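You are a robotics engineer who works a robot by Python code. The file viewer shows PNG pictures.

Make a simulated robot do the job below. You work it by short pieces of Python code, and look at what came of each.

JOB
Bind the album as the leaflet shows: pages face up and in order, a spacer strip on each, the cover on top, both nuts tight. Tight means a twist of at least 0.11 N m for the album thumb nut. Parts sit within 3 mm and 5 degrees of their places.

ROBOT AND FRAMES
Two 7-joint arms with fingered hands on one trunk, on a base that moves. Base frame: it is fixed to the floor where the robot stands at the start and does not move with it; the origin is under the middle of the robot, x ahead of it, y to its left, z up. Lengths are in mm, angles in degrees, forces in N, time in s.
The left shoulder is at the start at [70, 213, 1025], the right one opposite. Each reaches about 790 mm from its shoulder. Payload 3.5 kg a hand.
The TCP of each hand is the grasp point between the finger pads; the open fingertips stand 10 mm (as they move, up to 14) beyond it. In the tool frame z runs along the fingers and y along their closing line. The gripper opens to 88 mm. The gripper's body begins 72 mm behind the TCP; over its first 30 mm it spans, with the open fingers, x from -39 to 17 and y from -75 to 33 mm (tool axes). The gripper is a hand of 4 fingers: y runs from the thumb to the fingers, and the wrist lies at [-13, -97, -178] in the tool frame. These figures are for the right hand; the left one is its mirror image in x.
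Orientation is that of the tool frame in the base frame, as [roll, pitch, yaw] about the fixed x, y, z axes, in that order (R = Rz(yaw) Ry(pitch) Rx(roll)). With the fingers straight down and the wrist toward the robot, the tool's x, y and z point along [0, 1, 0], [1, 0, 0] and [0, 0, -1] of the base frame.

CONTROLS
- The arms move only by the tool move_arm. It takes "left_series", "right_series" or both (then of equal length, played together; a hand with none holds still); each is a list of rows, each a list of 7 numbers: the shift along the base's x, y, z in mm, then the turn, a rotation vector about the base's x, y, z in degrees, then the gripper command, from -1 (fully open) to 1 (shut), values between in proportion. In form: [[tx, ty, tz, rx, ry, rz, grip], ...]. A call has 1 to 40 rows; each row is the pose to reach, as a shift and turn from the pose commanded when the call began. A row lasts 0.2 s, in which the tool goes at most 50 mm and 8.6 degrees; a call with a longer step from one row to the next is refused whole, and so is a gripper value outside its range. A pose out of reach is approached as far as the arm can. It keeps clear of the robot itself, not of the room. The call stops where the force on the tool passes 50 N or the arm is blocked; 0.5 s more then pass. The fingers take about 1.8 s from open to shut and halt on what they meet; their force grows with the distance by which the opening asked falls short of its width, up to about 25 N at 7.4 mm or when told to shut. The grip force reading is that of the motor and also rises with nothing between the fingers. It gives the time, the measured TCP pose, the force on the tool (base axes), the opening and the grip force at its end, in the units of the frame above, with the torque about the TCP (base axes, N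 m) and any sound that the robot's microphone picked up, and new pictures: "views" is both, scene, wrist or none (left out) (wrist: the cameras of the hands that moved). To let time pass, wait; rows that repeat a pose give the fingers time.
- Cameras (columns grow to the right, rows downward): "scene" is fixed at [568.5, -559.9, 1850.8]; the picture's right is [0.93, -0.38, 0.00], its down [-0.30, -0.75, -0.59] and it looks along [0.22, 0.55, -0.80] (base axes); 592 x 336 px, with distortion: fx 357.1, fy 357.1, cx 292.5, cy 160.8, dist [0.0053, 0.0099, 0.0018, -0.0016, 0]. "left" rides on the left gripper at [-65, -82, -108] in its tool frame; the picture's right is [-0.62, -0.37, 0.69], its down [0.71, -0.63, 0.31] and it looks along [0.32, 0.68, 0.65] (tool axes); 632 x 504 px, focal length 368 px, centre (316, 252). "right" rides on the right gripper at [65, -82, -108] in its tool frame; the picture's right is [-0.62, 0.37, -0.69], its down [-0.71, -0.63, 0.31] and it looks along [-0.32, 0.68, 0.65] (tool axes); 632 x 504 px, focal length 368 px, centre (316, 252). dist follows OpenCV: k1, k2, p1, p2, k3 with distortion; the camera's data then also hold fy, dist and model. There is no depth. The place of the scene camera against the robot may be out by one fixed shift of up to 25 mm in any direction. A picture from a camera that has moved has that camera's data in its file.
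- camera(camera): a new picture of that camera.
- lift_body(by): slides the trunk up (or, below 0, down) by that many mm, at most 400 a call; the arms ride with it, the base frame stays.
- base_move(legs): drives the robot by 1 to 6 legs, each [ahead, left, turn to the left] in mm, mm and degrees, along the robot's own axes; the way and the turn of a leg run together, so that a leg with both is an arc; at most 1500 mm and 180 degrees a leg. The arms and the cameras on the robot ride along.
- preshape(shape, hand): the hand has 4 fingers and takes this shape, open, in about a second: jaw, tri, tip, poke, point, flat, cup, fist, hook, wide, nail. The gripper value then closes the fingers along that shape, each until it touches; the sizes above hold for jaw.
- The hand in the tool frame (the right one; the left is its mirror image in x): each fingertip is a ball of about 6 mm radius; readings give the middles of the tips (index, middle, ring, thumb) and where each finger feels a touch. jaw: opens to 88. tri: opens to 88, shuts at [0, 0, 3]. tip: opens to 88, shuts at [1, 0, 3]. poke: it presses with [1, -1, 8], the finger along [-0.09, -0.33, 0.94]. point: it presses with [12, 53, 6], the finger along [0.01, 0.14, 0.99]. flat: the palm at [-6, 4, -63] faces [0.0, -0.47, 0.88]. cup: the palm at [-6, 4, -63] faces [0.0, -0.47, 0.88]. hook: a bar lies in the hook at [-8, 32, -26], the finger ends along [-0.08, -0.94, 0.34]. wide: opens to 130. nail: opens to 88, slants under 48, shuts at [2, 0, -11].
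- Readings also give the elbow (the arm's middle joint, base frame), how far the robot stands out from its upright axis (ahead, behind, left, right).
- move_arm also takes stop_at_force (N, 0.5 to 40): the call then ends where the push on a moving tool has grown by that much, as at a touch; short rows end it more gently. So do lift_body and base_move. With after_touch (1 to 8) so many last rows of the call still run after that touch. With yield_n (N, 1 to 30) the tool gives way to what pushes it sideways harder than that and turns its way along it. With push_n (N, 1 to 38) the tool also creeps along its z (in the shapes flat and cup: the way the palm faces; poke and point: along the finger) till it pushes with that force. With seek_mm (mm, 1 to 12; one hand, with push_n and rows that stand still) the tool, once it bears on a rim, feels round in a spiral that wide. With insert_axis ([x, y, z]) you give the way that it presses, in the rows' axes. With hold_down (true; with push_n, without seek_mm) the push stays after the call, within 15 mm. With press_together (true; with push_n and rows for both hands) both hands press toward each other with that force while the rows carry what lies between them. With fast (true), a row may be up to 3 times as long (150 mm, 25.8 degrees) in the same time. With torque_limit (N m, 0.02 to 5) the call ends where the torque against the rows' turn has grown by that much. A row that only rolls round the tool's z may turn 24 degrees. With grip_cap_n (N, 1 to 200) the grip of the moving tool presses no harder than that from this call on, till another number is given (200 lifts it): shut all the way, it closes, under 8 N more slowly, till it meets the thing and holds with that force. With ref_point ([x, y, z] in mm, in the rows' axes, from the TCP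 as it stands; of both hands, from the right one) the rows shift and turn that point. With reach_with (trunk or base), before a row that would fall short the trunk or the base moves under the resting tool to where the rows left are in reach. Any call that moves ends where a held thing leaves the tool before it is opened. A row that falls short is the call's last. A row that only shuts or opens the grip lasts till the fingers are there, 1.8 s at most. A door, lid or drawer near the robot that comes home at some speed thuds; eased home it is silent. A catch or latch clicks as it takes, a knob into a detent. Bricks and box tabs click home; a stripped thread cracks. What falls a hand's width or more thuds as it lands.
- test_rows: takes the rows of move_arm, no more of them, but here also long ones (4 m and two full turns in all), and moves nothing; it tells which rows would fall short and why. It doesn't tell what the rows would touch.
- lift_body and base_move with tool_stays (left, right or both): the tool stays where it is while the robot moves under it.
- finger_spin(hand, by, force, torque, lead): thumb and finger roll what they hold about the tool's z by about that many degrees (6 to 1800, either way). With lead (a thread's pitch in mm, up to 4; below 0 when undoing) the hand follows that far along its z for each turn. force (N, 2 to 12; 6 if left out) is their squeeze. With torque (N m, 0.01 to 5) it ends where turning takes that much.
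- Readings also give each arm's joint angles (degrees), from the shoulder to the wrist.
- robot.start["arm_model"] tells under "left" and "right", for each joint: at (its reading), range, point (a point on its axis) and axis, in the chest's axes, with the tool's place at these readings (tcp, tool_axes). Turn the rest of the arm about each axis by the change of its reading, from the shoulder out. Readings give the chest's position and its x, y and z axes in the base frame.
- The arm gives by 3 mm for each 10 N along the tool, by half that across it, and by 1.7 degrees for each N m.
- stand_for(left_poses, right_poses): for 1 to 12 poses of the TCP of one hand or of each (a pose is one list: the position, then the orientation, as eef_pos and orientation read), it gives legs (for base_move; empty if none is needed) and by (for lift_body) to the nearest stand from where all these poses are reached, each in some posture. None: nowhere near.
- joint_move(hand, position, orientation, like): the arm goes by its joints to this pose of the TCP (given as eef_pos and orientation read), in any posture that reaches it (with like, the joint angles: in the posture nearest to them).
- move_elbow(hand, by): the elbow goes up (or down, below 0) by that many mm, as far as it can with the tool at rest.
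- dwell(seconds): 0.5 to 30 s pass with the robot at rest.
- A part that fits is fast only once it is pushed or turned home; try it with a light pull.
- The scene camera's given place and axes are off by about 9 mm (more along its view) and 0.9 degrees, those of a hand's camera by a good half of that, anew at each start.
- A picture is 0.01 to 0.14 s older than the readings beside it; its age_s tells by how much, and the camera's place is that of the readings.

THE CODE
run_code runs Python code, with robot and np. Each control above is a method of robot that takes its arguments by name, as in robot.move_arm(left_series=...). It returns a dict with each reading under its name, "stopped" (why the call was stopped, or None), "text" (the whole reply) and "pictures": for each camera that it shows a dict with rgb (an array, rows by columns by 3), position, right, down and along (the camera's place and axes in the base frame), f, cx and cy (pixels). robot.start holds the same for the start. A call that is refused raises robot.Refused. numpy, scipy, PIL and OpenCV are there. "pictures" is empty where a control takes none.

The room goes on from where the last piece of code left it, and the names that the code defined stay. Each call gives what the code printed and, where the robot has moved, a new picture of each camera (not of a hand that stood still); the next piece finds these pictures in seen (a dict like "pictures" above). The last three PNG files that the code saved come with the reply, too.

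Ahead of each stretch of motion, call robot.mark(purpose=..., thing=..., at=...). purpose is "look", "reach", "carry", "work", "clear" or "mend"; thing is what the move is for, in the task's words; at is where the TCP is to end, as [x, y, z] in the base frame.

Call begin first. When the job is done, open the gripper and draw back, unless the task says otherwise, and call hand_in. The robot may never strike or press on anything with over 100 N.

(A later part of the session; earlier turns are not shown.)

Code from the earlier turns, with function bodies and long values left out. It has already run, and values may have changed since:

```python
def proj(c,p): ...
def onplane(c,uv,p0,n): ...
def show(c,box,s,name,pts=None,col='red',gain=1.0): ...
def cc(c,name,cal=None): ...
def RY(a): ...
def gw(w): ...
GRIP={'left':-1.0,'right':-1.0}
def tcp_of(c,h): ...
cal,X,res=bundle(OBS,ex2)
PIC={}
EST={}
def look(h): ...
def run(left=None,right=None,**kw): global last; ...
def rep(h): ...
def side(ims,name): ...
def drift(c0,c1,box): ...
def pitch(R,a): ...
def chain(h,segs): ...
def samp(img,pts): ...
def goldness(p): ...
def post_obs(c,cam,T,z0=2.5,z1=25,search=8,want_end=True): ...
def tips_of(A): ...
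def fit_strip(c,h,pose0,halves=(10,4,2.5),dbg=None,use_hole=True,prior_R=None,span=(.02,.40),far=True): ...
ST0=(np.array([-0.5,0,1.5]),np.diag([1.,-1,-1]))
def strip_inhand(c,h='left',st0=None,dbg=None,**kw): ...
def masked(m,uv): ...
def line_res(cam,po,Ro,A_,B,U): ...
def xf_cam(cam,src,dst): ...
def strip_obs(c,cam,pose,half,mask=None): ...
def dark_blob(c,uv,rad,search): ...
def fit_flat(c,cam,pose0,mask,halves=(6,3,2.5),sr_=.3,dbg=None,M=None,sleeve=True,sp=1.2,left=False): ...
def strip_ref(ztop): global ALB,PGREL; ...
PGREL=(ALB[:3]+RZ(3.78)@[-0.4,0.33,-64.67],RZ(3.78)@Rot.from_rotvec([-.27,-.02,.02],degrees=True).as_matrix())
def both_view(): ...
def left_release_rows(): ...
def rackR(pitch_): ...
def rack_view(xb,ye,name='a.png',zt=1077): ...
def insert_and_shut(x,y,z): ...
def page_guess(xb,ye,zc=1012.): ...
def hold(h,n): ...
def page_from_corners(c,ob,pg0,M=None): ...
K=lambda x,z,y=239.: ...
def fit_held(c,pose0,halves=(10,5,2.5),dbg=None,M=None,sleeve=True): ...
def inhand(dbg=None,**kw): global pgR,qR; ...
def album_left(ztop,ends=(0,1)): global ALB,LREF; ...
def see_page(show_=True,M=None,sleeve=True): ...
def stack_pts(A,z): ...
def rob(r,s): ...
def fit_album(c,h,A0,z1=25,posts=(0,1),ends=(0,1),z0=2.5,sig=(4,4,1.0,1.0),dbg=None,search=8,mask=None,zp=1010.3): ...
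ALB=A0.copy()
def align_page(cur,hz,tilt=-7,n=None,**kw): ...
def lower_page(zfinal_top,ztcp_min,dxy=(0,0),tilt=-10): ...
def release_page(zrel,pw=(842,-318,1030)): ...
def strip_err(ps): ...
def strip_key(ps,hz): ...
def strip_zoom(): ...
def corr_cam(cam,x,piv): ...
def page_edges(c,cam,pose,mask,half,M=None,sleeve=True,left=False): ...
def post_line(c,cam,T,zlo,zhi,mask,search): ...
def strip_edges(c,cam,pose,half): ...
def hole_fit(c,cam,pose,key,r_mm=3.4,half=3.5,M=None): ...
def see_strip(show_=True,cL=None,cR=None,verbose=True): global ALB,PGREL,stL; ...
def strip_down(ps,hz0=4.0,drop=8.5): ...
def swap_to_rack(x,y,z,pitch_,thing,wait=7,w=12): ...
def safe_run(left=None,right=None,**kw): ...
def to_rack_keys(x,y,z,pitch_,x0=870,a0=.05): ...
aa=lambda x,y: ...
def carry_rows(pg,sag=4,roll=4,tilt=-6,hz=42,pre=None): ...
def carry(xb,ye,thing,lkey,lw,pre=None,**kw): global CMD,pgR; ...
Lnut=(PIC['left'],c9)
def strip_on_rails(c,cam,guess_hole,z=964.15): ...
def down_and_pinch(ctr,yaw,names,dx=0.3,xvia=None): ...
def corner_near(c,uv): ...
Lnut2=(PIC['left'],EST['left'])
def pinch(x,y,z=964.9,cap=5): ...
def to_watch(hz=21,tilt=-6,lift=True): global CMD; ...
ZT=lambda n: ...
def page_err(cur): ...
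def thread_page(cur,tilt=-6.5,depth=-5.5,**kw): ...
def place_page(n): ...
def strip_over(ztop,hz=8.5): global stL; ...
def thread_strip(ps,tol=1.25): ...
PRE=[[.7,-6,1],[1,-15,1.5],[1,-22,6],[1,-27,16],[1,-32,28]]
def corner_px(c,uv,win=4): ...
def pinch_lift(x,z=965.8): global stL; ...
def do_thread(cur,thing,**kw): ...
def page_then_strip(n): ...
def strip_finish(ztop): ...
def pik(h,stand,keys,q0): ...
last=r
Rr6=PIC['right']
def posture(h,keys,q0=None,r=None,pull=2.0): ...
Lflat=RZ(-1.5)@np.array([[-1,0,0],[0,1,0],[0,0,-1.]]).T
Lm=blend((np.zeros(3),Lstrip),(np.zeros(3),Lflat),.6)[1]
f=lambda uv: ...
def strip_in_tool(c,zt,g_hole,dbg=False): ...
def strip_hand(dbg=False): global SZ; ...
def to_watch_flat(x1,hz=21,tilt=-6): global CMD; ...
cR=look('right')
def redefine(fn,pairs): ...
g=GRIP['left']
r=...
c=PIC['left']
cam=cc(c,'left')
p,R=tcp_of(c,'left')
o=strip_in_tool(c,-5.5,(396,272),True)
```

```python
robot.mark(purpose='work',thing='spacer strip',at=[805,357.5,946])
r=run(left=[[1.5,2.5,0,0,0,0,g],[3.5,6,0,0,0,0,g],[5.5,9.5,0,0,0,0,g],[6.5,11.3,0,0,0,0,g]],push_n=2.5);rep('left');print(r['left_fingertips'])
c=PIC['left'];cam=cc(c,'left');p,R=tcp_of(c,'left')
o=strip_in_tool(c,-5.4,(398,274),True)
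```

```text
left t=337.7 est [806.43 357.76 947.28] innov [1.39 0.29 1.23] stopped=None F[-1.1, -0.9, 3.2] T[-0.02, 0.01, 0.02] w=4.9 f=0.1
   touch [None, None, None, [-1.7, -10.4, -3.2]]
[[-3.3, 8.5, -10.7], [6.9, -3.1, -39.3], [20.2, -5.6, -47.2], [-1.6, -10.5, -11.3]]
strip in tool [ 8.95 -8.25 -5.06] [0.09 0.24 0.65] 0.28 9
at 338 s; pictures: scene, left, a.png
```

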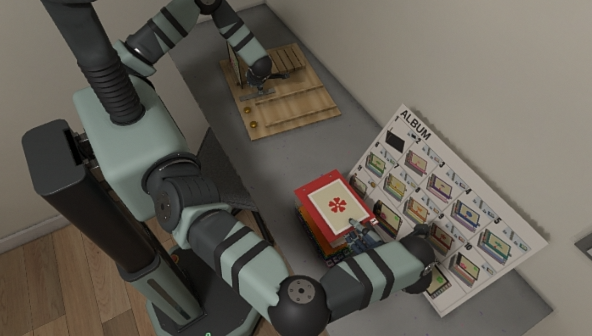

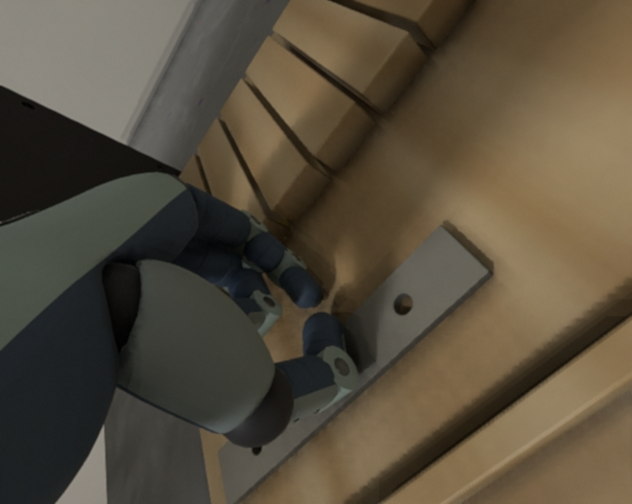

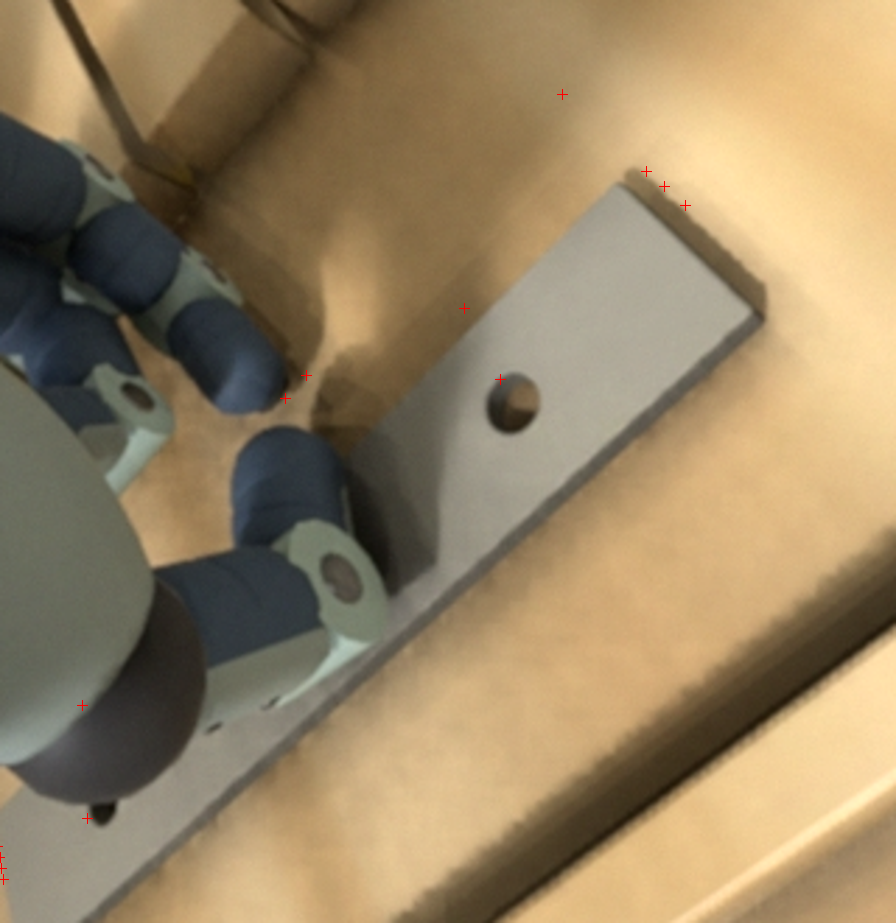

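```python
o=strip_in_tool(c,-4.5,(403,304),True)
print([R.T@(onplane(cam,uv,p+R@[0,0,o[0][2]-7.8],R[:,2])-p) for uv in [(220+490/2.8,160+922/2.8),(540,160+622/2.8)]])
print(last['text'])
```

```text
strip in tool [ 11.92 -19.45  -3.16] [ 0.09  0.31 -0.83] 0.77 30
[array([ -1.32, -60.04, -10.96]), array([-45.02, -59.73, -10.96])]
time: 337.7
left_eef_pos: [805.0, 358.4, 946.7]
left_orientation: [179.7, -0.2, 178.4]
left_wrist_force: [-1.1, -0.9, 3.2]
left_ft_torque: [-0.02, 0.01, 0.02]
left_gripper_width: 4.9
left_finger_force: 0.1
left_shape: nail
left_fingertips: [[-3.3, 8.5, -10.7], [6.9, -3.1, -39.3], [20.2, -5.6, -47.2], [-1.6, -10.5, -11.3]]
left_touch: [-, -, -, [-1.7, -10.4, -3.2]]
left_joint angles: [120.9, 4.7, 26.2, 104.9, 62.8, -7.8, 71.1]
left_elbow: [675.4, 299.3, 1362.0]
right_eef_pos: [830.8, -277.0, 1067.8]
right_orientation: [-92.7, -3.3, 12.6]
right_wrist_force: [0.3, 0.1, -0.7]
right_ft_torque: [-0.06, 0.0, -0.01]
right_gripper_width: 0.1
right_finger_force: 25.3
right_shape: jaw
right_fingertips: [[5.2, 4.2, 3.1], [-9.8, 4.8, 2.9], [-24.1, 5.1, 1.0], [0.2, -8.7, 2.7]]
right_touch: [[4.8, 2.5, 4.6], [-9.6, 2.1, 3.7], [-23.1, 0.8, 1.2], [0.4, -4.9, 3.2]]
right_joint angles: [144.8, 76.5, 22.8, 84.3, 72.2, -62.3, 2.7]
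right_elbow: [618.1, -445.3, 1282.9]
left joints allow a turn about the tool's z of: [290.0, -160.0]
trunk travel left (down, up): [-796.0, 44.0]
robot x, y, heading: [387.8, 10.6, 10.8]
stands out: [537.0, 265.0, 301.0, 596.0]
chest position: [391.7, 12.6, 1233.6]
chest axes: [[0.9817, 0.1905, -0.0026], [-0.1905, 0.9817, 0.0019], [0.0029, -0.0013, 1.0]]
at 338 s; pictures: a.png
```

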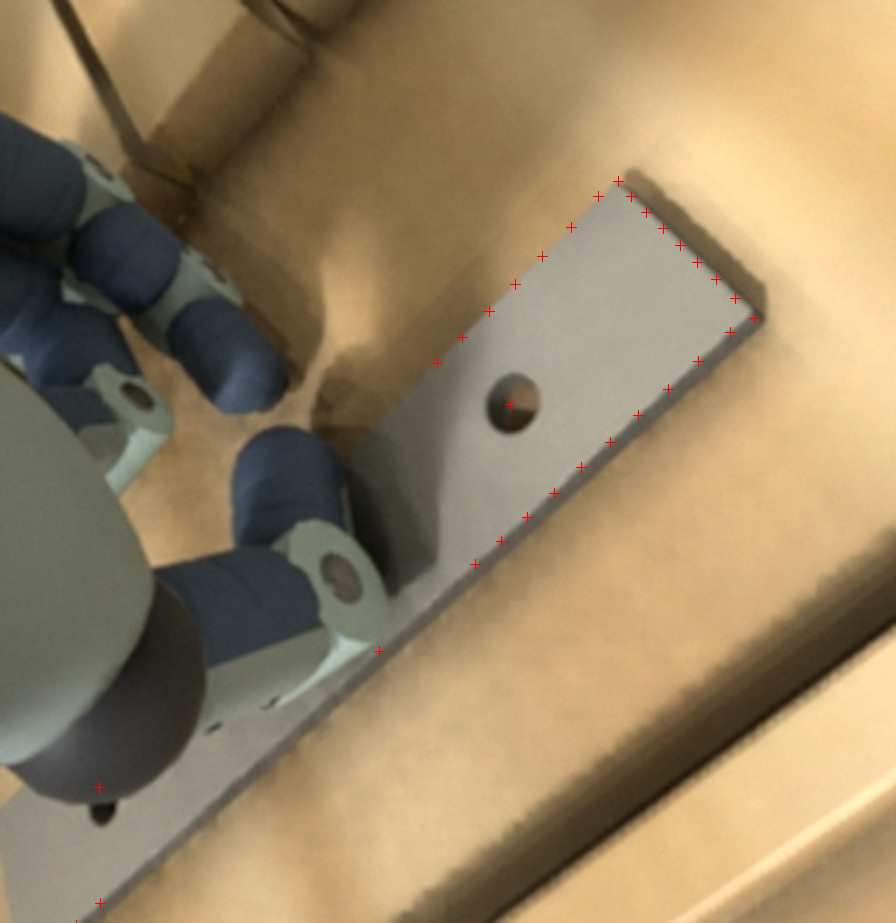

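```python
g0=GRIP['left'];g=gw(32)
robot.mark(purpose='reach',thing='spacer strip',at=[793,348.5,944])
r=run(left=[[0,0,4,0,0,0,g0],[-6,-6,5,0,0,0,g],[-13.2,-13.3,4,0,0,0,g],[-13.2,-13.3,1,0,0,0,g]]);rep('left');print(r['left_fingertips'])
c=PIC['left'];cam=cc(c,'left');p,R=tcp_of(c,'left')
o=strip_in_tool(c,-3,proj(cam,p+R@[-41,-6,-3]),True)
print([R.T@(onplane(cam,uv,p+R@[0,0,o[0][2]-7.8],R[:,2])-p) for uv in []])
```

```text
left t=339.3 est [793.17 344.52 948.26] innov [-0.63  0.55 -0.22] stopped=None F[-0.3, 0.3, 0.6] T[0.0, -0.01, 0.0] w=31.3 f=0.1
   touch [None, None, None, [1.6, -46.6, -13.0]]
[[-1.3, 22.1, -9.7], [6.9, -3.1, -39.3], [20.2, -5.6, -47.2], [-1.3, -23.4, -10.9]]
strip in tool [-1.29 -6.47 -3.15] [ 0.05 -0.08  0.54] 0.3 24
[]
at 339 s; pictures: scene, left, a.png
```

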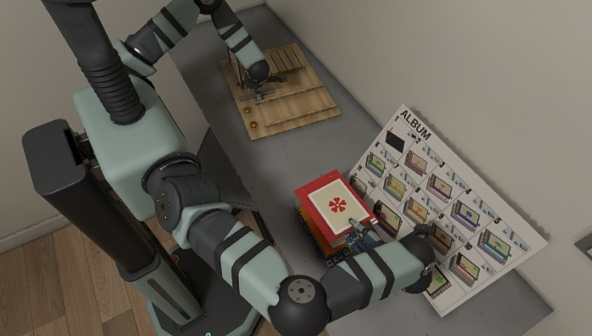

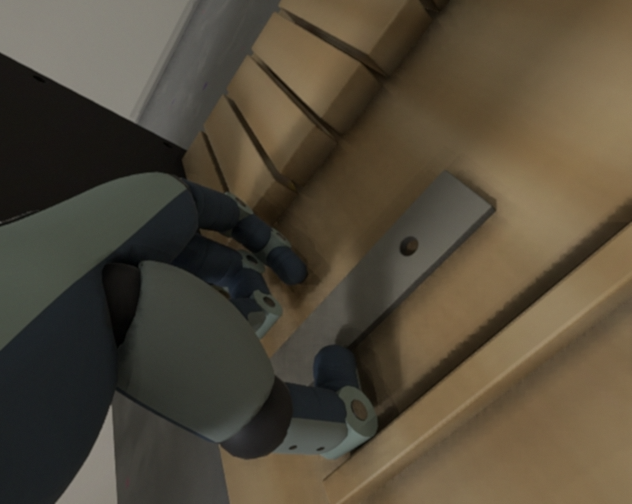

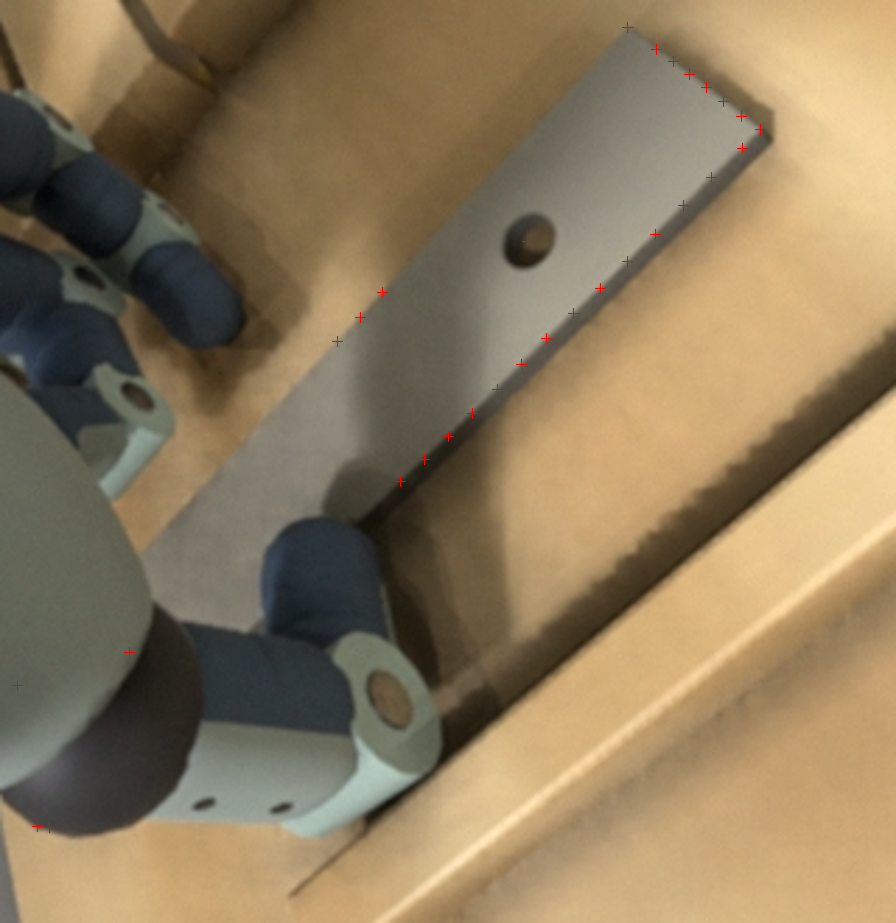

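```python
r=run(left=[[0,y,0,0,0,0,g] for y in (0,1,2,3,4,5,5,5,5)],push_n=3);rep('left');print(r['left_fingertips'])
c=PIC['left'];cam=cc(c,'left');p,R=tcp_of(c,'left')
o=strip_in_tool(c,-7.5,proj(cam,p+R@[-41,-7,-7.5]),True)
```

```text
left t=341.4 est [791.94 349.18 943.75] innov [-1.23 -0.34 -4.51] stopped=None F[0.0, -0.8, 2.7] T[0.0, 0.01, -0.02] w=32.5 f=0.0
   touch [[-3.8, 20.0, -5.0], None, None, [1.2, -20.5, -5.2]]
[[-0.5, 22.4, -11.3], [6.9, -3.1, -39.3], [20.2, -5.6, -47.2], [-1.3, -23.4, -10.9]]
strip in tool [-1.2  -5.79 -7.65] [ 0.02 -0.4   0.29] 0.24 24
at 341 s; pictures: scene, left, a.png
```

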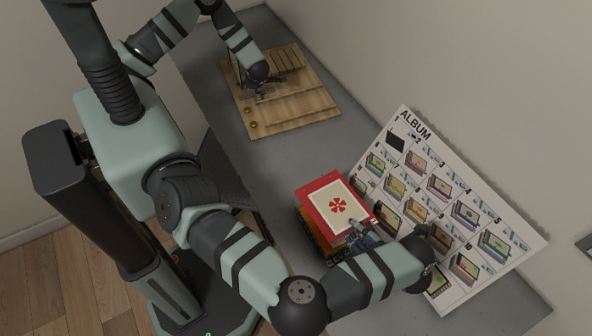

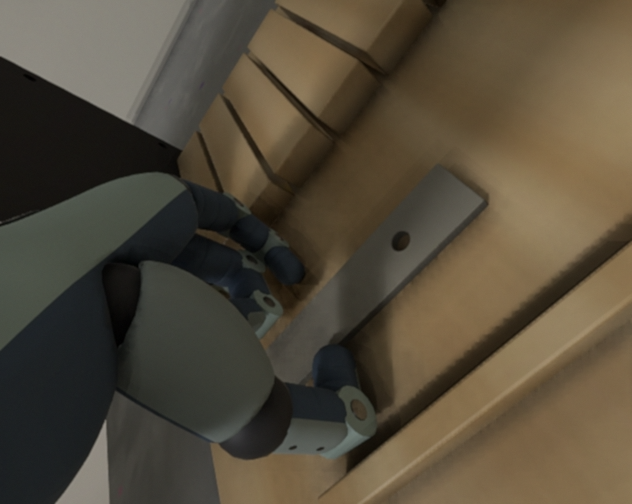

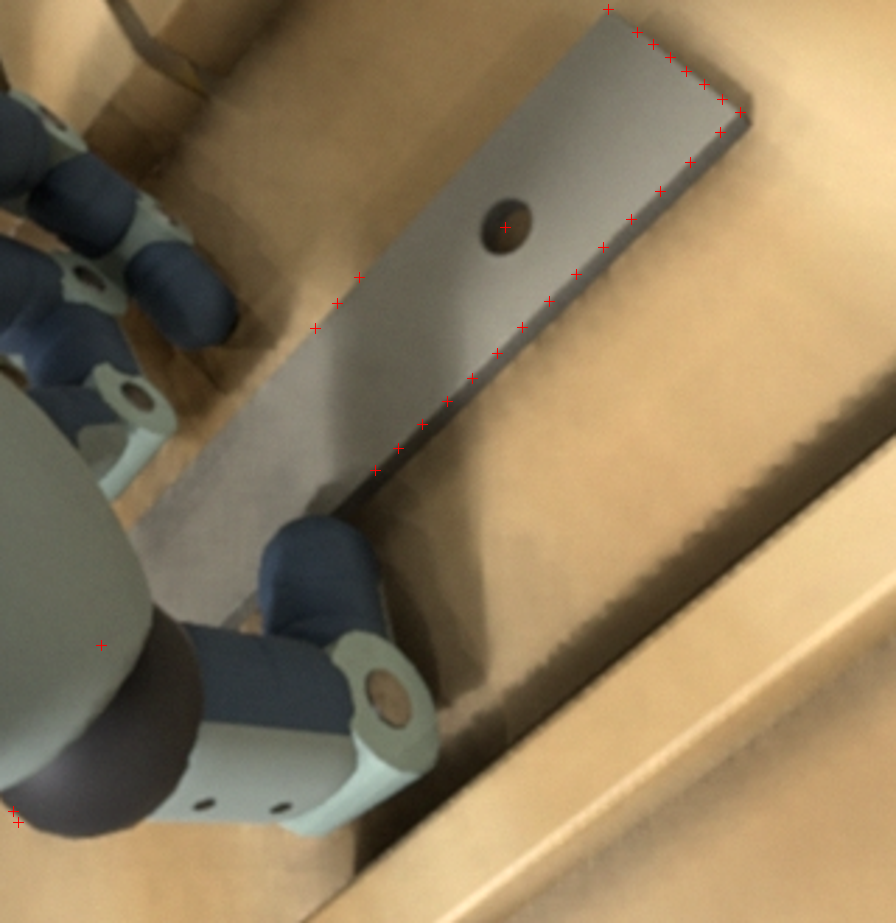

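```python
r=run(left=[[1.3,0,0,0,0,0,1]]*8,grip_cap_n=5,push_n=3);rep('left');print(r['left_fingertips'])
if 15<r['left_gripper_width']<21 and r['left_finger_force']>4:
    robot.mark(purpose='carry',thing='spacer strip',at=[793,349,958])
    r=run(left=[[0,0,6,0,0,0,1],[0,-2,14,0,0,0,1]]);rep('left')
    SY,SZ=-1.2,-7.3
    stL=(np.array([0,SY,SZ]),ST0[1]);stL=strip_hand(True)
```

```text
left t=343.3 est [792.54 350.24 942.39] innov [-0.7   1.06 -1.36] stopped=None F[-0.8, 0.7, 3.2] T[0.02, -0.01, -0.01] w=18.2 f=5.8
   touch [[-2.3, 10.9, -6.6], None, None, [0.0, -12.1, -7.8]]
[[-2.4, 14.4, -10.5], [6.6, -3.3, -45.3], [20.5, -5.3, -51.8], [-2.1, -16.1, -12.0]]
left t=344.1 est [792.56 348.13 956.49] innov [ 0.18 -1.06  1.07] stopped=None F[0.0, 0.0, -0.4] T[0.0, 0.01, 0.03] w=17.6 f=5.2
   touch [[0.9, 9.5, -5.9], None, None, [0.3, -11.7, -5.8]]
strip in hand [-1.47 -1.93 -4.63] [-4.17 -9.07  0.38] 0.53 24 [408.29 243.13]
at 344 s; pictures: scene, left, a.png
```

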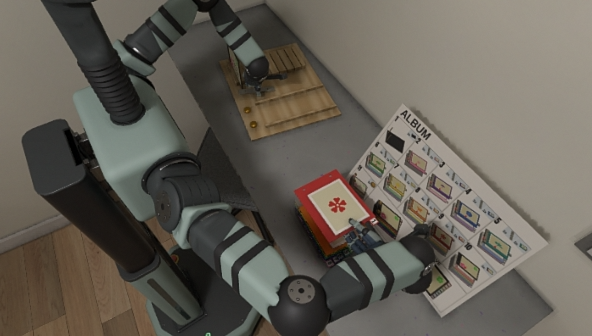

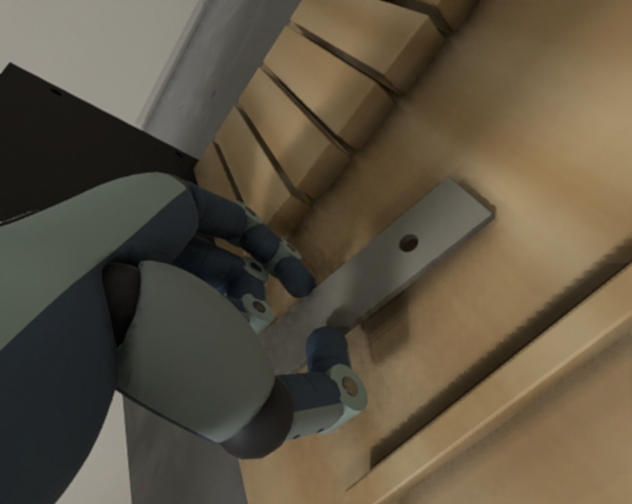

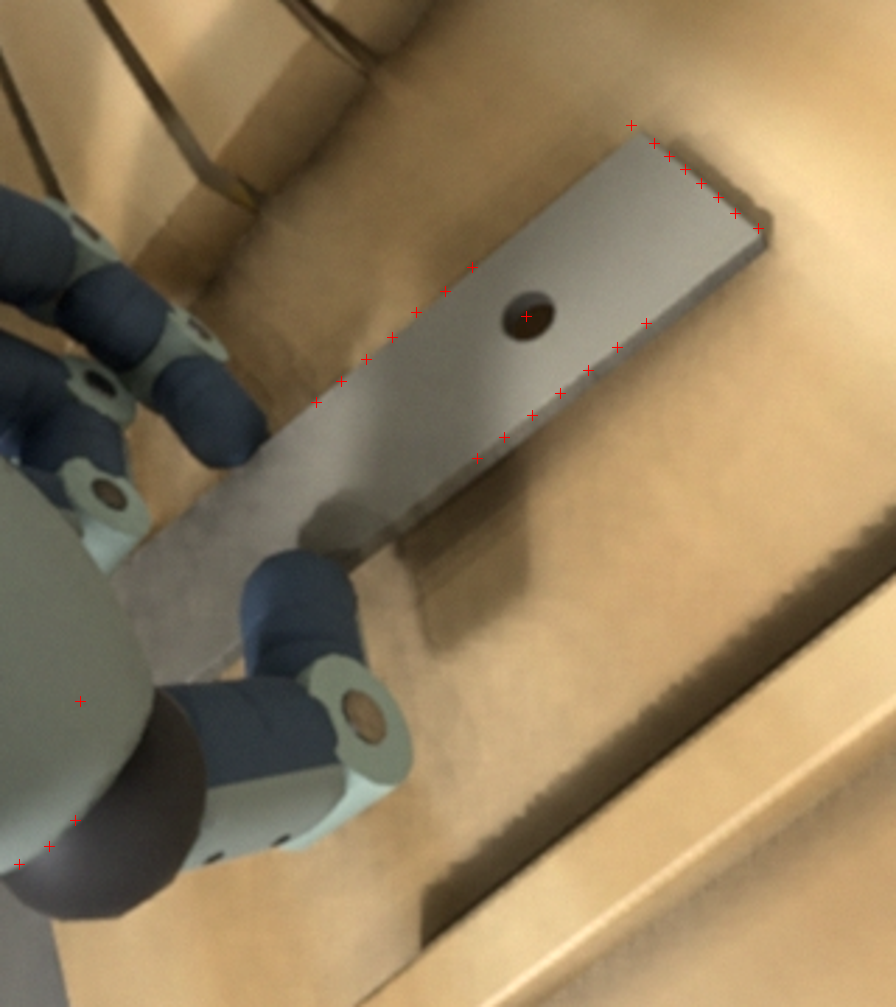

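```python
redefine(to_watch_flat,[("p0+[0,-22,16]","p0+[3,-20,22]"),("262,985.","262,993."),("95,1005.","95,1008.")])
SZ=-5
print(*inhand(halves=(16,8,3)))
r=to_watch_flat(815);stL=strip_hand();album_left(ZT(7)+4); print(*inhand(halves=(16,8,3))); cur=see_page()
```

```text
[  5.93   7.45 145.86] [-3.34  0.33 -5.34] (0.38, 0, 87)
left t=350.4 est [ 824.23  -38.15 1028.22] innov [ 0.46 -0.31  0.43] stopped=None F[0.0, -0.4, -0.4] T[0.04, 0.02, 0.04] w=16.4 f=5.2
   touch [[1.0, 10.0, -6.0], None, None, [2.4, -11.5, -4.9]]
   q [130.9, -6.9, 50.7, 106.1, 17.9, 3.1, -29.4]
right t=350.4 est [ 832.34 -278.44 1044.48] innov [ 1.37  0.92 -0.44] stopped=None F[0.6, 1.1, -0.1] T[-0.03, 0.03, 0.01] w=0.1 f=24.5
   touch [[4.9, 1.1, 4.8], [-9.1, 1.0, 3.4], [-22.6, 1.0, 0.2], [-0.1, -6.1, 3.3]]
   q [139.6, 76.4, 23.6, 83.8, 67.8, -62.1, 7.1]
strip in hand [-0.71 -2.86 -2.51] [ -0.32 -14.47   1.11] 1.09 21 [414.9  252.83]
album(L) [ 811.75 -136.38 1011.17    4.68] (0.26, 1, 28)
[  7.97  13.55 145.53] [-5.94 -1.16 -6.07] (0.48, 0, 84)
in hand [  7.96  13.55 145.62] [-5.92 -1.13 -6.07] (0.43, 0, 87) | rot R [-8.31 -1.98 -0.31] L [-8.26 -1.81 -0.12] (np.float64(0.58), 2, 35) L-R [ 0.66 -1.48  0.1 ] drift [ 0. -0.]
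   H-tip [ 4.08  0.98 11.94] [ 4.04  1.   14.47]
at 350 s; pictures: scene, right, left, a.png
```

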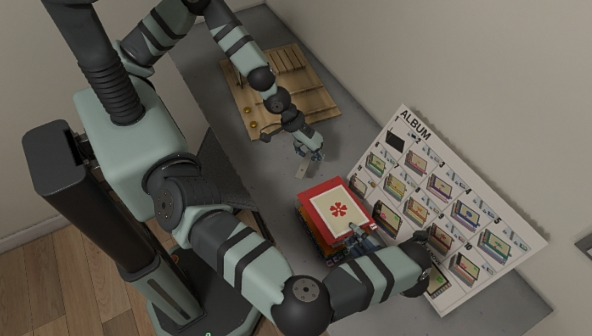

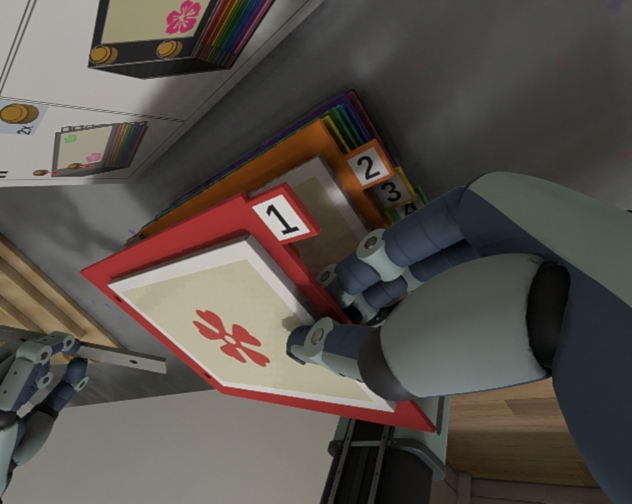

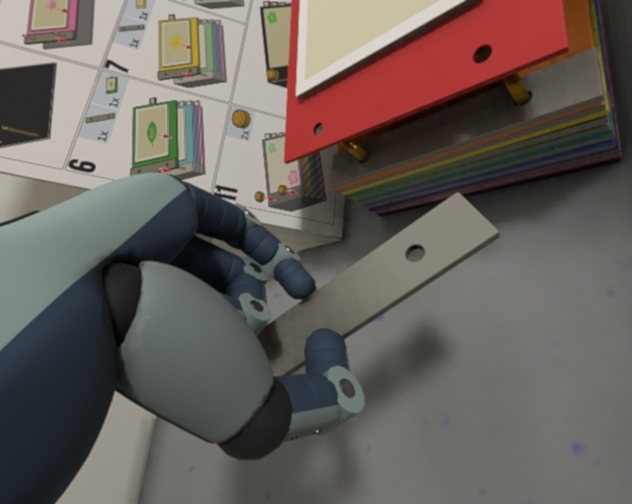

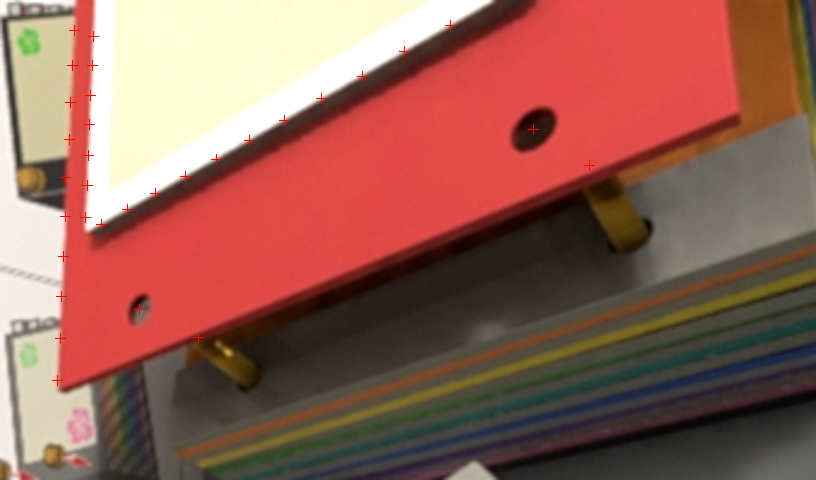

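```python
stL=(np.array([-1,-1.2,-4.3]),ST0[1]@RY(-20));stL=strip_hand(True)
```

```text
strip in hand [-1.81 -2.78 -6.52] [ -1.98 -18.63  -1.02] 0.26 34 [414.97 252.76]
at 350 s; pictures: a.png
```

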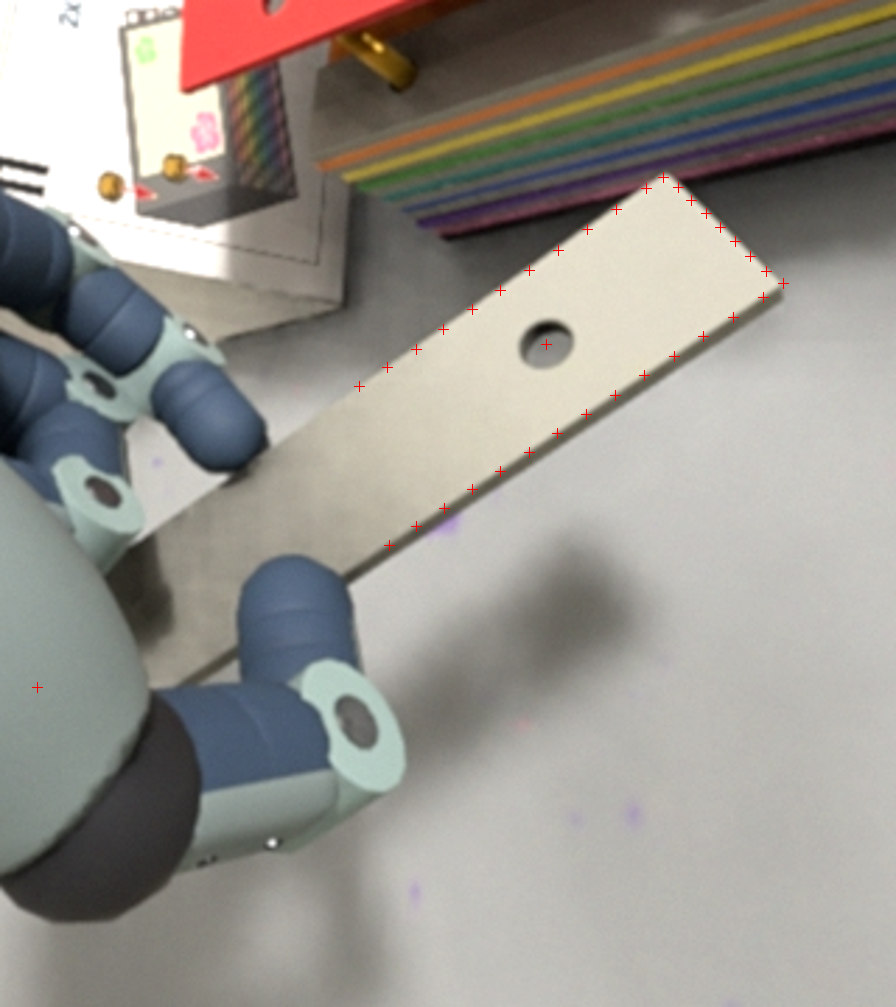

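```python
cur=do_thread(cur,'red page 1');stL=strip_hand()
```

```text
right t=351.6 est [ 829.3  -280.25 1032.62] innov [ 0.68 -0.16  0.11] stopped=None F[0.0, 0.0, -0.7] T[-0.01, -0.02, 0.03] w=0.1 f=24.7
   touch [[4.4, 1.0, 3.6], [-9.0, 0.9, 2.9], [-22.7, 1.2, 0.9], [-0.1, -5.6, 3.8]]
   q [135.3, 75.1, 23.1, 82.1, 64.8, -65.3, 7.3]
in hand [  8.18  13.51 145.27] [-6.   -1.19 -6.14] (0.46, 0, 82) | rot R [-7.03  0.14 -0.17] L [-6.82  0.21 -0.05] (np.float64(0.32), 3, 37) L-R [ 1.49 -0.47  0.34] drift [ 0.14 -0.18]
   H-tip [ 0.38 -0.27  5.69] [ 0.38 -0.35  5.41]
right t=352.9 est [ 829.17 -280.06 1020.47] innov [ 0.37 -0.08 -0.98] stopped=None F[-0.2, -0.9, -0.5] T[-0.06, -0.01, 0.0] w=0.1 f=24.9
   touch [[5.0, 2.3, 3.7], [-8.5, 0.8, 2.8], [-22.8, 0.8, 0.5], [-0.3, -5.9, 3.0]]
   q [132.3, 75.4, 23.7, 81.9, 61.5, -65.4, 8.0]
[  8.2   13.49 145.25] [-6.   -1.19 -6.15] (0.41, 1, 80)
strip in hand [-1.44 -1.92 -5.22] [ -2.25 -17.4   -1.82] 0.18 34 [414.98 252.8 ]
at 353 s; pictures: scene, right, a.png
```

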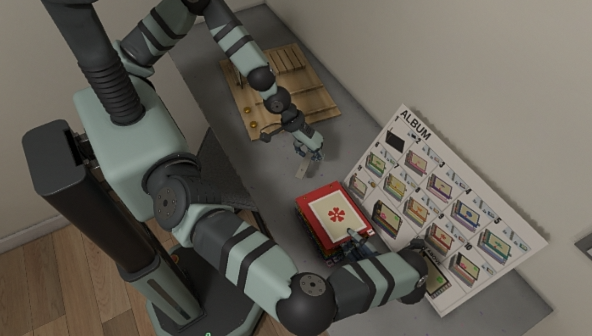

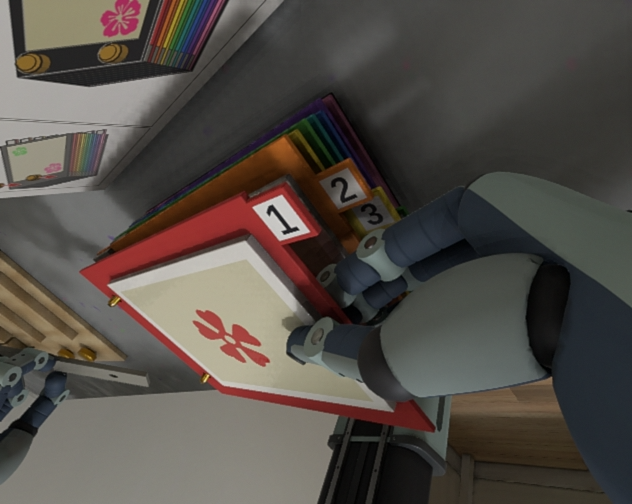

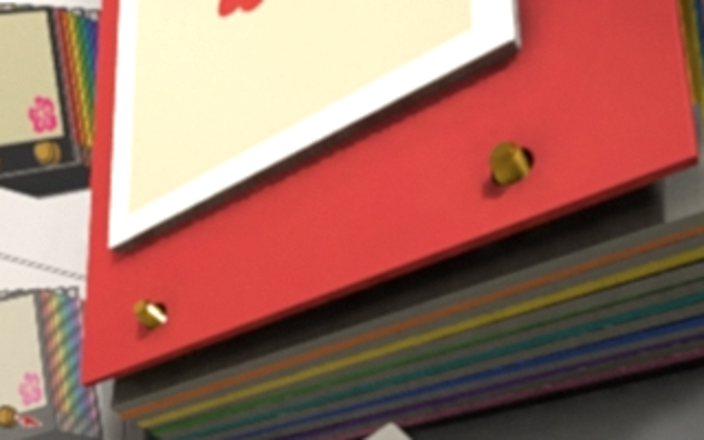

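```python
redefine(strip_over,[("v=20,w=5.5","v=15,w=4.2")])
place_page(8)
assert abs(PGREL[0][2]-ALB[2]+1010.3-ZT(8))<1.5
SZ=-4.8
ps=strip_over(ZT(8))
```

```text
right t=354.1 est [ 829.62 -278.93 1022.07] innov [ 0.51  0.83 -0.27] stopped=None F[0.7, -1.4, -0.2] T[-0.05, -0.02, 0.02] w=0.1 f=25.1
   touch [[4.5, 1.2, 3.4], [-9.4, 0.8, 2.8], [-22.7, 0.9, 0.3], [-0.4, -6.8, 3.6]]
   q [134.9, 75.8, 23.9, 83.8, 63.7, -61.9, 9.0]
right t=357.4 est [ 842.34 -317.88 1050.95] innov [ 1.35  0.46 -0.62] stopped=None F[0.6, -0.7, 0.6] T[0.03, 0.02, 0.02] w=12.6 f=0.1
   q [147.6, 79.2, 17.0, 77.6, 71.7, -63.0, 6.0]
album [ 811.56 -135.88 1009.81    4.97] (0.11, 1, 13) page [  0.05   0.44 -15.66] [-0.29  0.03 -0.28] (0.41, 0, 63)
strip in hand [-1.91 -1.55 -4.99] [ -1.64 -17.04   0.83] 0.19 34 [412.71 247.79]
album(L) [ 811.49 -136.31 1011.37    4.71] (0.27, 1, 24)
left t=360.4 est [ 811.5  -138.05 1015.41] innov [-0.87 -0.91 -1.14] stopped=None F[0.1, -0.7, 0.4] T[-0.02, 0.02, 0.0] w=16.1 f=5.3
   touch [[0.9, 10.3, -6.1], None, None, [3.5, -11.7, -5.8]]
   q [111.6, -20.9, 48.7, 64.3, 0.1, -45.3, -54.5]
Lcorr [-1.26  1.23 -0.66  0.08 -0.06  0.33] album moved [0.01 0.03 0.01] | in hand [-1.18 -0.57 -3.19] [ -0.83 -18.36  -2.67]
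   res {'pgL': (19, 0.44), 'pgR': (40, 0.51), 'st': (33, 0.1), 'pR0': (3, 0.04), 'pR1': (3, 0.08), 'hL': [0.2, 0.3], 'hRH1': [0.1, -0.0], 'hRH2': [-0.4, -0.3]}
   H-tip [-1.49  1.21  7.46] [-1.66 -3.58  9.51] roll 1.0
at 360 s; pictures: scene, right, left, a.png
```

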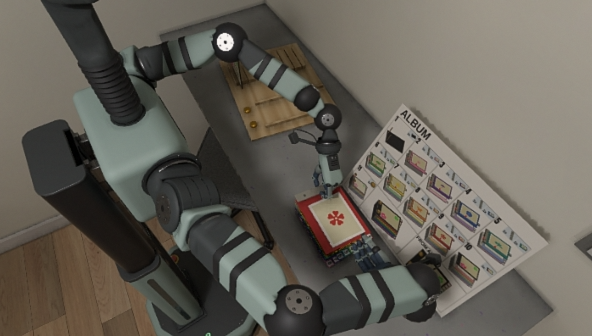

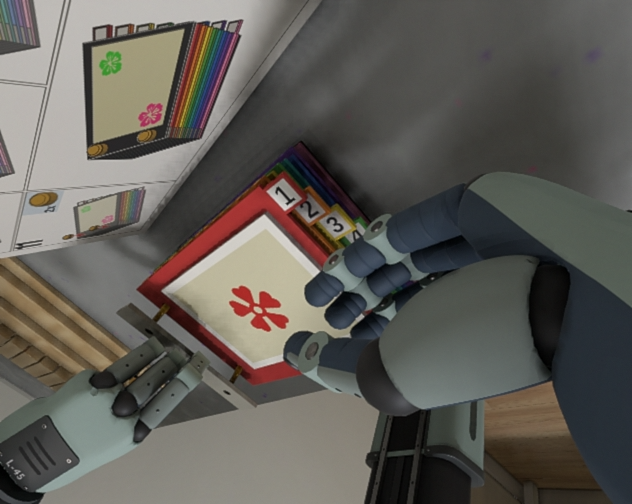

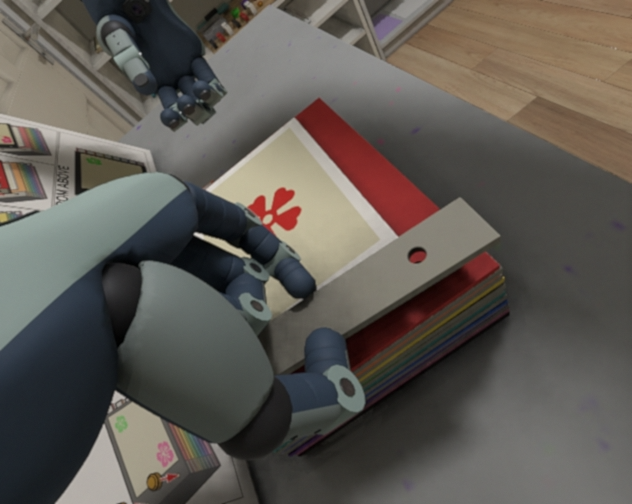

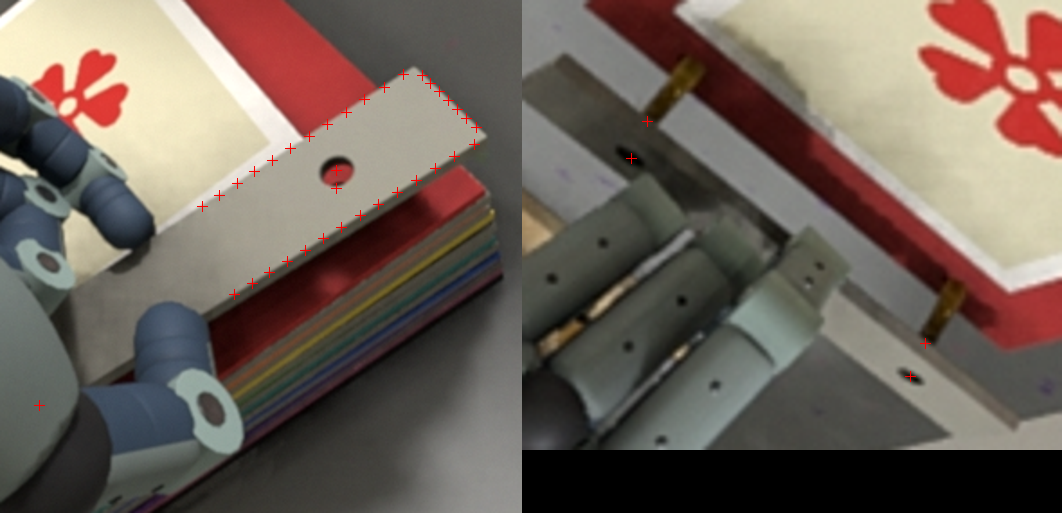

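```python
SZ=-3.8
ps,r=thread_strip(ps)
```

```text
left t=361.9 est [ 811.86 -136.27 1012.07] innov [ 1.13 -0.11  0.79] stopped=None F[-0.8, -0.1, 0.2] T[0.02, -0.02, -0.02] w=16.1 f=5.2
   touch [[1.2, 10.3, -5.6], None, None, [2.1, -11.8, -5.2]]
   q [111.0, -19.8, 49.3, 65.1, 0.8, -43.9, -52.5]
Traceback (most recent call last):
  File "code169", line 2, in <module>
    ps,r=thread_strip(ps)
         ~~~~~~~~~~~~^^^^
  File "code100", line 9, in thread_strip
    ps=see_strip(False)
  File "code85", line 11, in page_edges
    col=np.median(samp(img,np.array(cp)),axis=0)
                  ~~~~^^^^^^^^^^^^^^^^^^
  File "code49", line 3, in samp
    def samp(img,pts): return np.stack([map_coordinates(img[...,k],[pts[...,1]-.5,pts[...,0]-.5],order=1,mode='nearest') for k in range(3)],-1)
                                                                    ~~~^^^^^^^
IndexError: index 1 is out of bounds for axis 0 with size 0
at 362 s; pictures: scene, left
```

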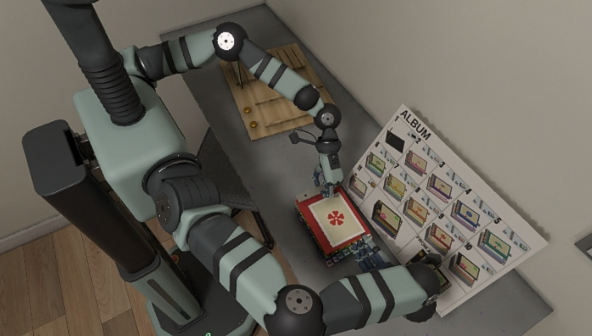

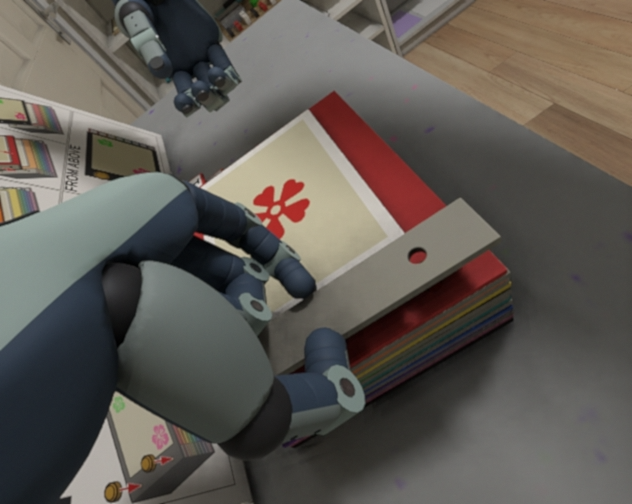

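```python
redefine(page_edges,[("for x in (-58,-52,-25,-10,10,25,55) for y in (-3,5)]","for x in (-58,-52,59) for y in (-30,-50,-70,-90,-110)]")])
ps=see_strip(True)
```

```text
Lcorr [-0.42 -0.35  0.79  0.05 -0.05  0.35] album moved [ 0.    0.08 -0.02] | in hand [-1.18 -0.62 -3.16] [ -0.89 -18.51  -2.7 ]
   res {'pgL': (20, 0.26), 'pgR': (35, 0.35), 'st': (33, 0.08), 'pR0': (1, 0.05), 'pR1': (3, 0.11), 'hL': [0.2, 0.3], 'hRH1': [-0.1, -0.1], 'hRH2': [-0.1, -0.1]}
   H-tip [ 0.86 -0.35  7.17] [ 0.86 -0.56  7.19] roll 0.8
at 362 s; pictures: a.png
```

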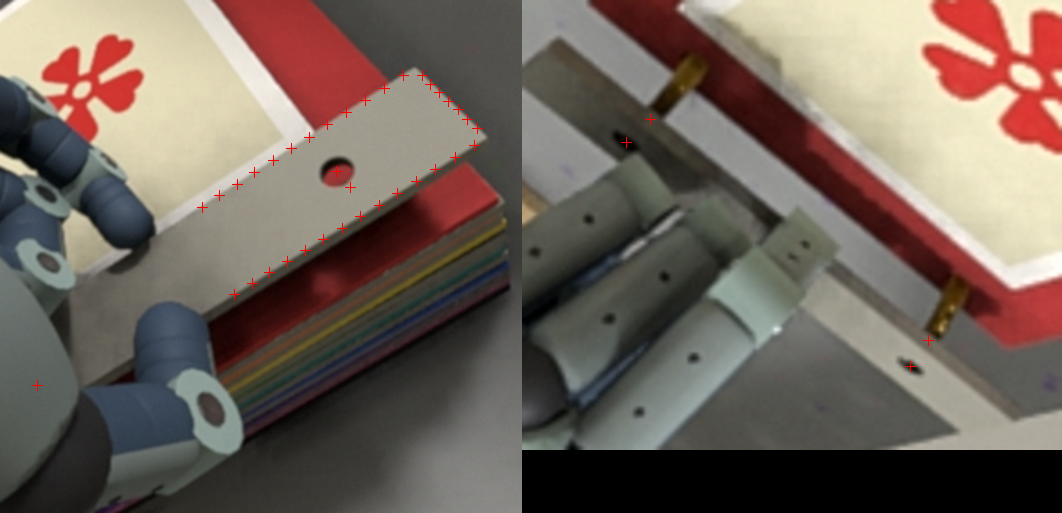

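```python
r=strip_down(ps)
```

```text
left t=363.4 est [ 811.72 -136.26 1001.8 ] innov [-0.41 -0.16 -1.29] stopped=None F[0.6, 0.1, 0.4] T[-0.01, -0.02, -0.03] w=16.1 f=5.0
   touch [[0.7, 10.1, -6.2], None, None, [2.9, -11.7, -5.3]]
   q [109.6, -20.0, 48.4, 65.2, 0.5, -42.7, -52.8]
at 363 s; pictures: scene, left, a.png
```

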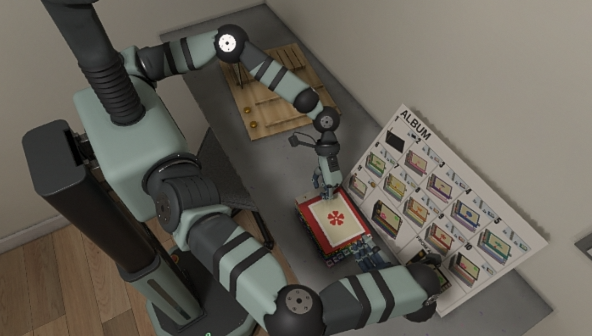

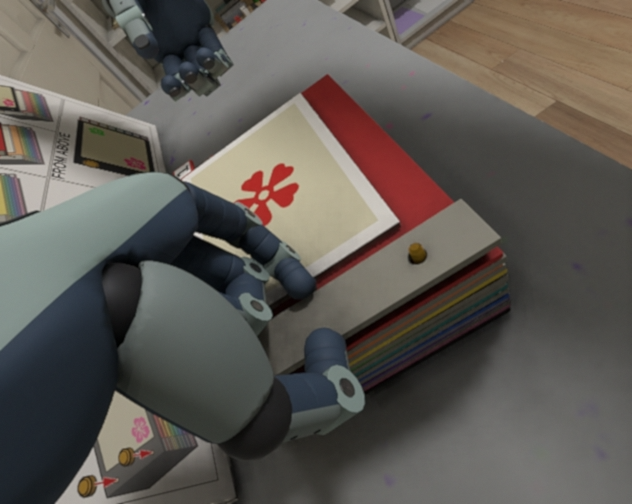

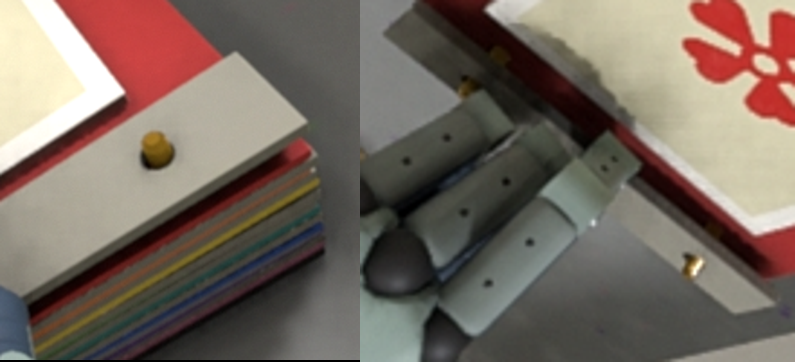

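```python
ims=[]
for nm,v in (('Lnut',Lnut),('Lnut2',Lnut2)):
    print(nm,type(v),len(v))
    c=v[0] if isinstance(v,tuple) else v;cam=v[1] if isinstance(v,tuple) else cc(v,'left')
    print(cam['position'],cam['along'])
    for k in ('nut1','nut2'):
        u=proj(cam,X[k]);print(k,u)
        if -20<u[0]<650 and -20<u[1]<520:
            u=u.astype(int);ims.append(show(c,(u[0]-55,u[1]-55,u[0]+55,u[1]+55),4,None,proj(cam,np.array([X[k]])),gain=1.3))
side(ims,'a.png')
cR=look('right')
show(cR,(20,180,70,230),10,'b.png',gain=1.2)
show(Rr6,(0,330,270,504),3.5,'c.png',gain=2.2)
```

```text
Lnut <class 'tuple'> 2
[ 702.01  179.71 1087.72] [ 0.69  0.31 -0.66]
nut1 [366.93 478.52]
nut2 [510.66 366.72]
Lnut2 <class 'tuple'> 2
Traceback (most recent call last):
  File "code173", line 5, in <module>
    print(cam['position'],cam['along'])
          ~~~^^^^^^^^^^^^
TypeError: tuple indices must be integers or slices, not str
at 363 s; pictures: none, as the robot has not moved
```

```python
print([type(a) for a in Lnut2],Lnut2[1])
ims=[]
for c,cam in (Lnut,(Lnut2[0],cc(Lnut2[0],'left'))):
    print(cam['position'],cam['along'])
    for k in ('nut1','nut2'):
        u=proj(cam,X[k]);print(k,u)
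        if -20<u[0]<650 and -20<u[1]<520:
            u=u.astype(int);ims.append(show(c,(u[0]-55,u[1]-55,u[0]+55,u[1]+55),4,None,proj(cam,np.array([X[k]])),gain=1.3))
side(ims,'a.png')
cR=look('right')
side([show(cR,(15,175,75,225),10,None,gain=1.2),show(cR,(70,110,190,180),7,None,gain=1.2)],'b.png')
show(Rr6,(0,330,270,504),3.5,'c.png',gain=2.2)
```

```text
[<class 'dict'>, <class 'tuple'>] (array([778.08, 239.91, 965.55]), array([[ 0.01,  1.  ,  0.  ],
       [ 1.  , -0.01, -0.  ],
       [-0.  ,  0.  , -1.  ]]))
[ 702.01  179.71 1087.72] [ 0.69  0.31 -0.66]
nut1 [366.93 478.52]
nut2 [510.66 366.72]
[ 699.21  180.89 1065.56] [ 0.69  0.32 -0.65]
nut1 [326.84 474.65]
nut2 [481.53 350.65]
at 363 s; pictures: a.png, b.png, c.png
```

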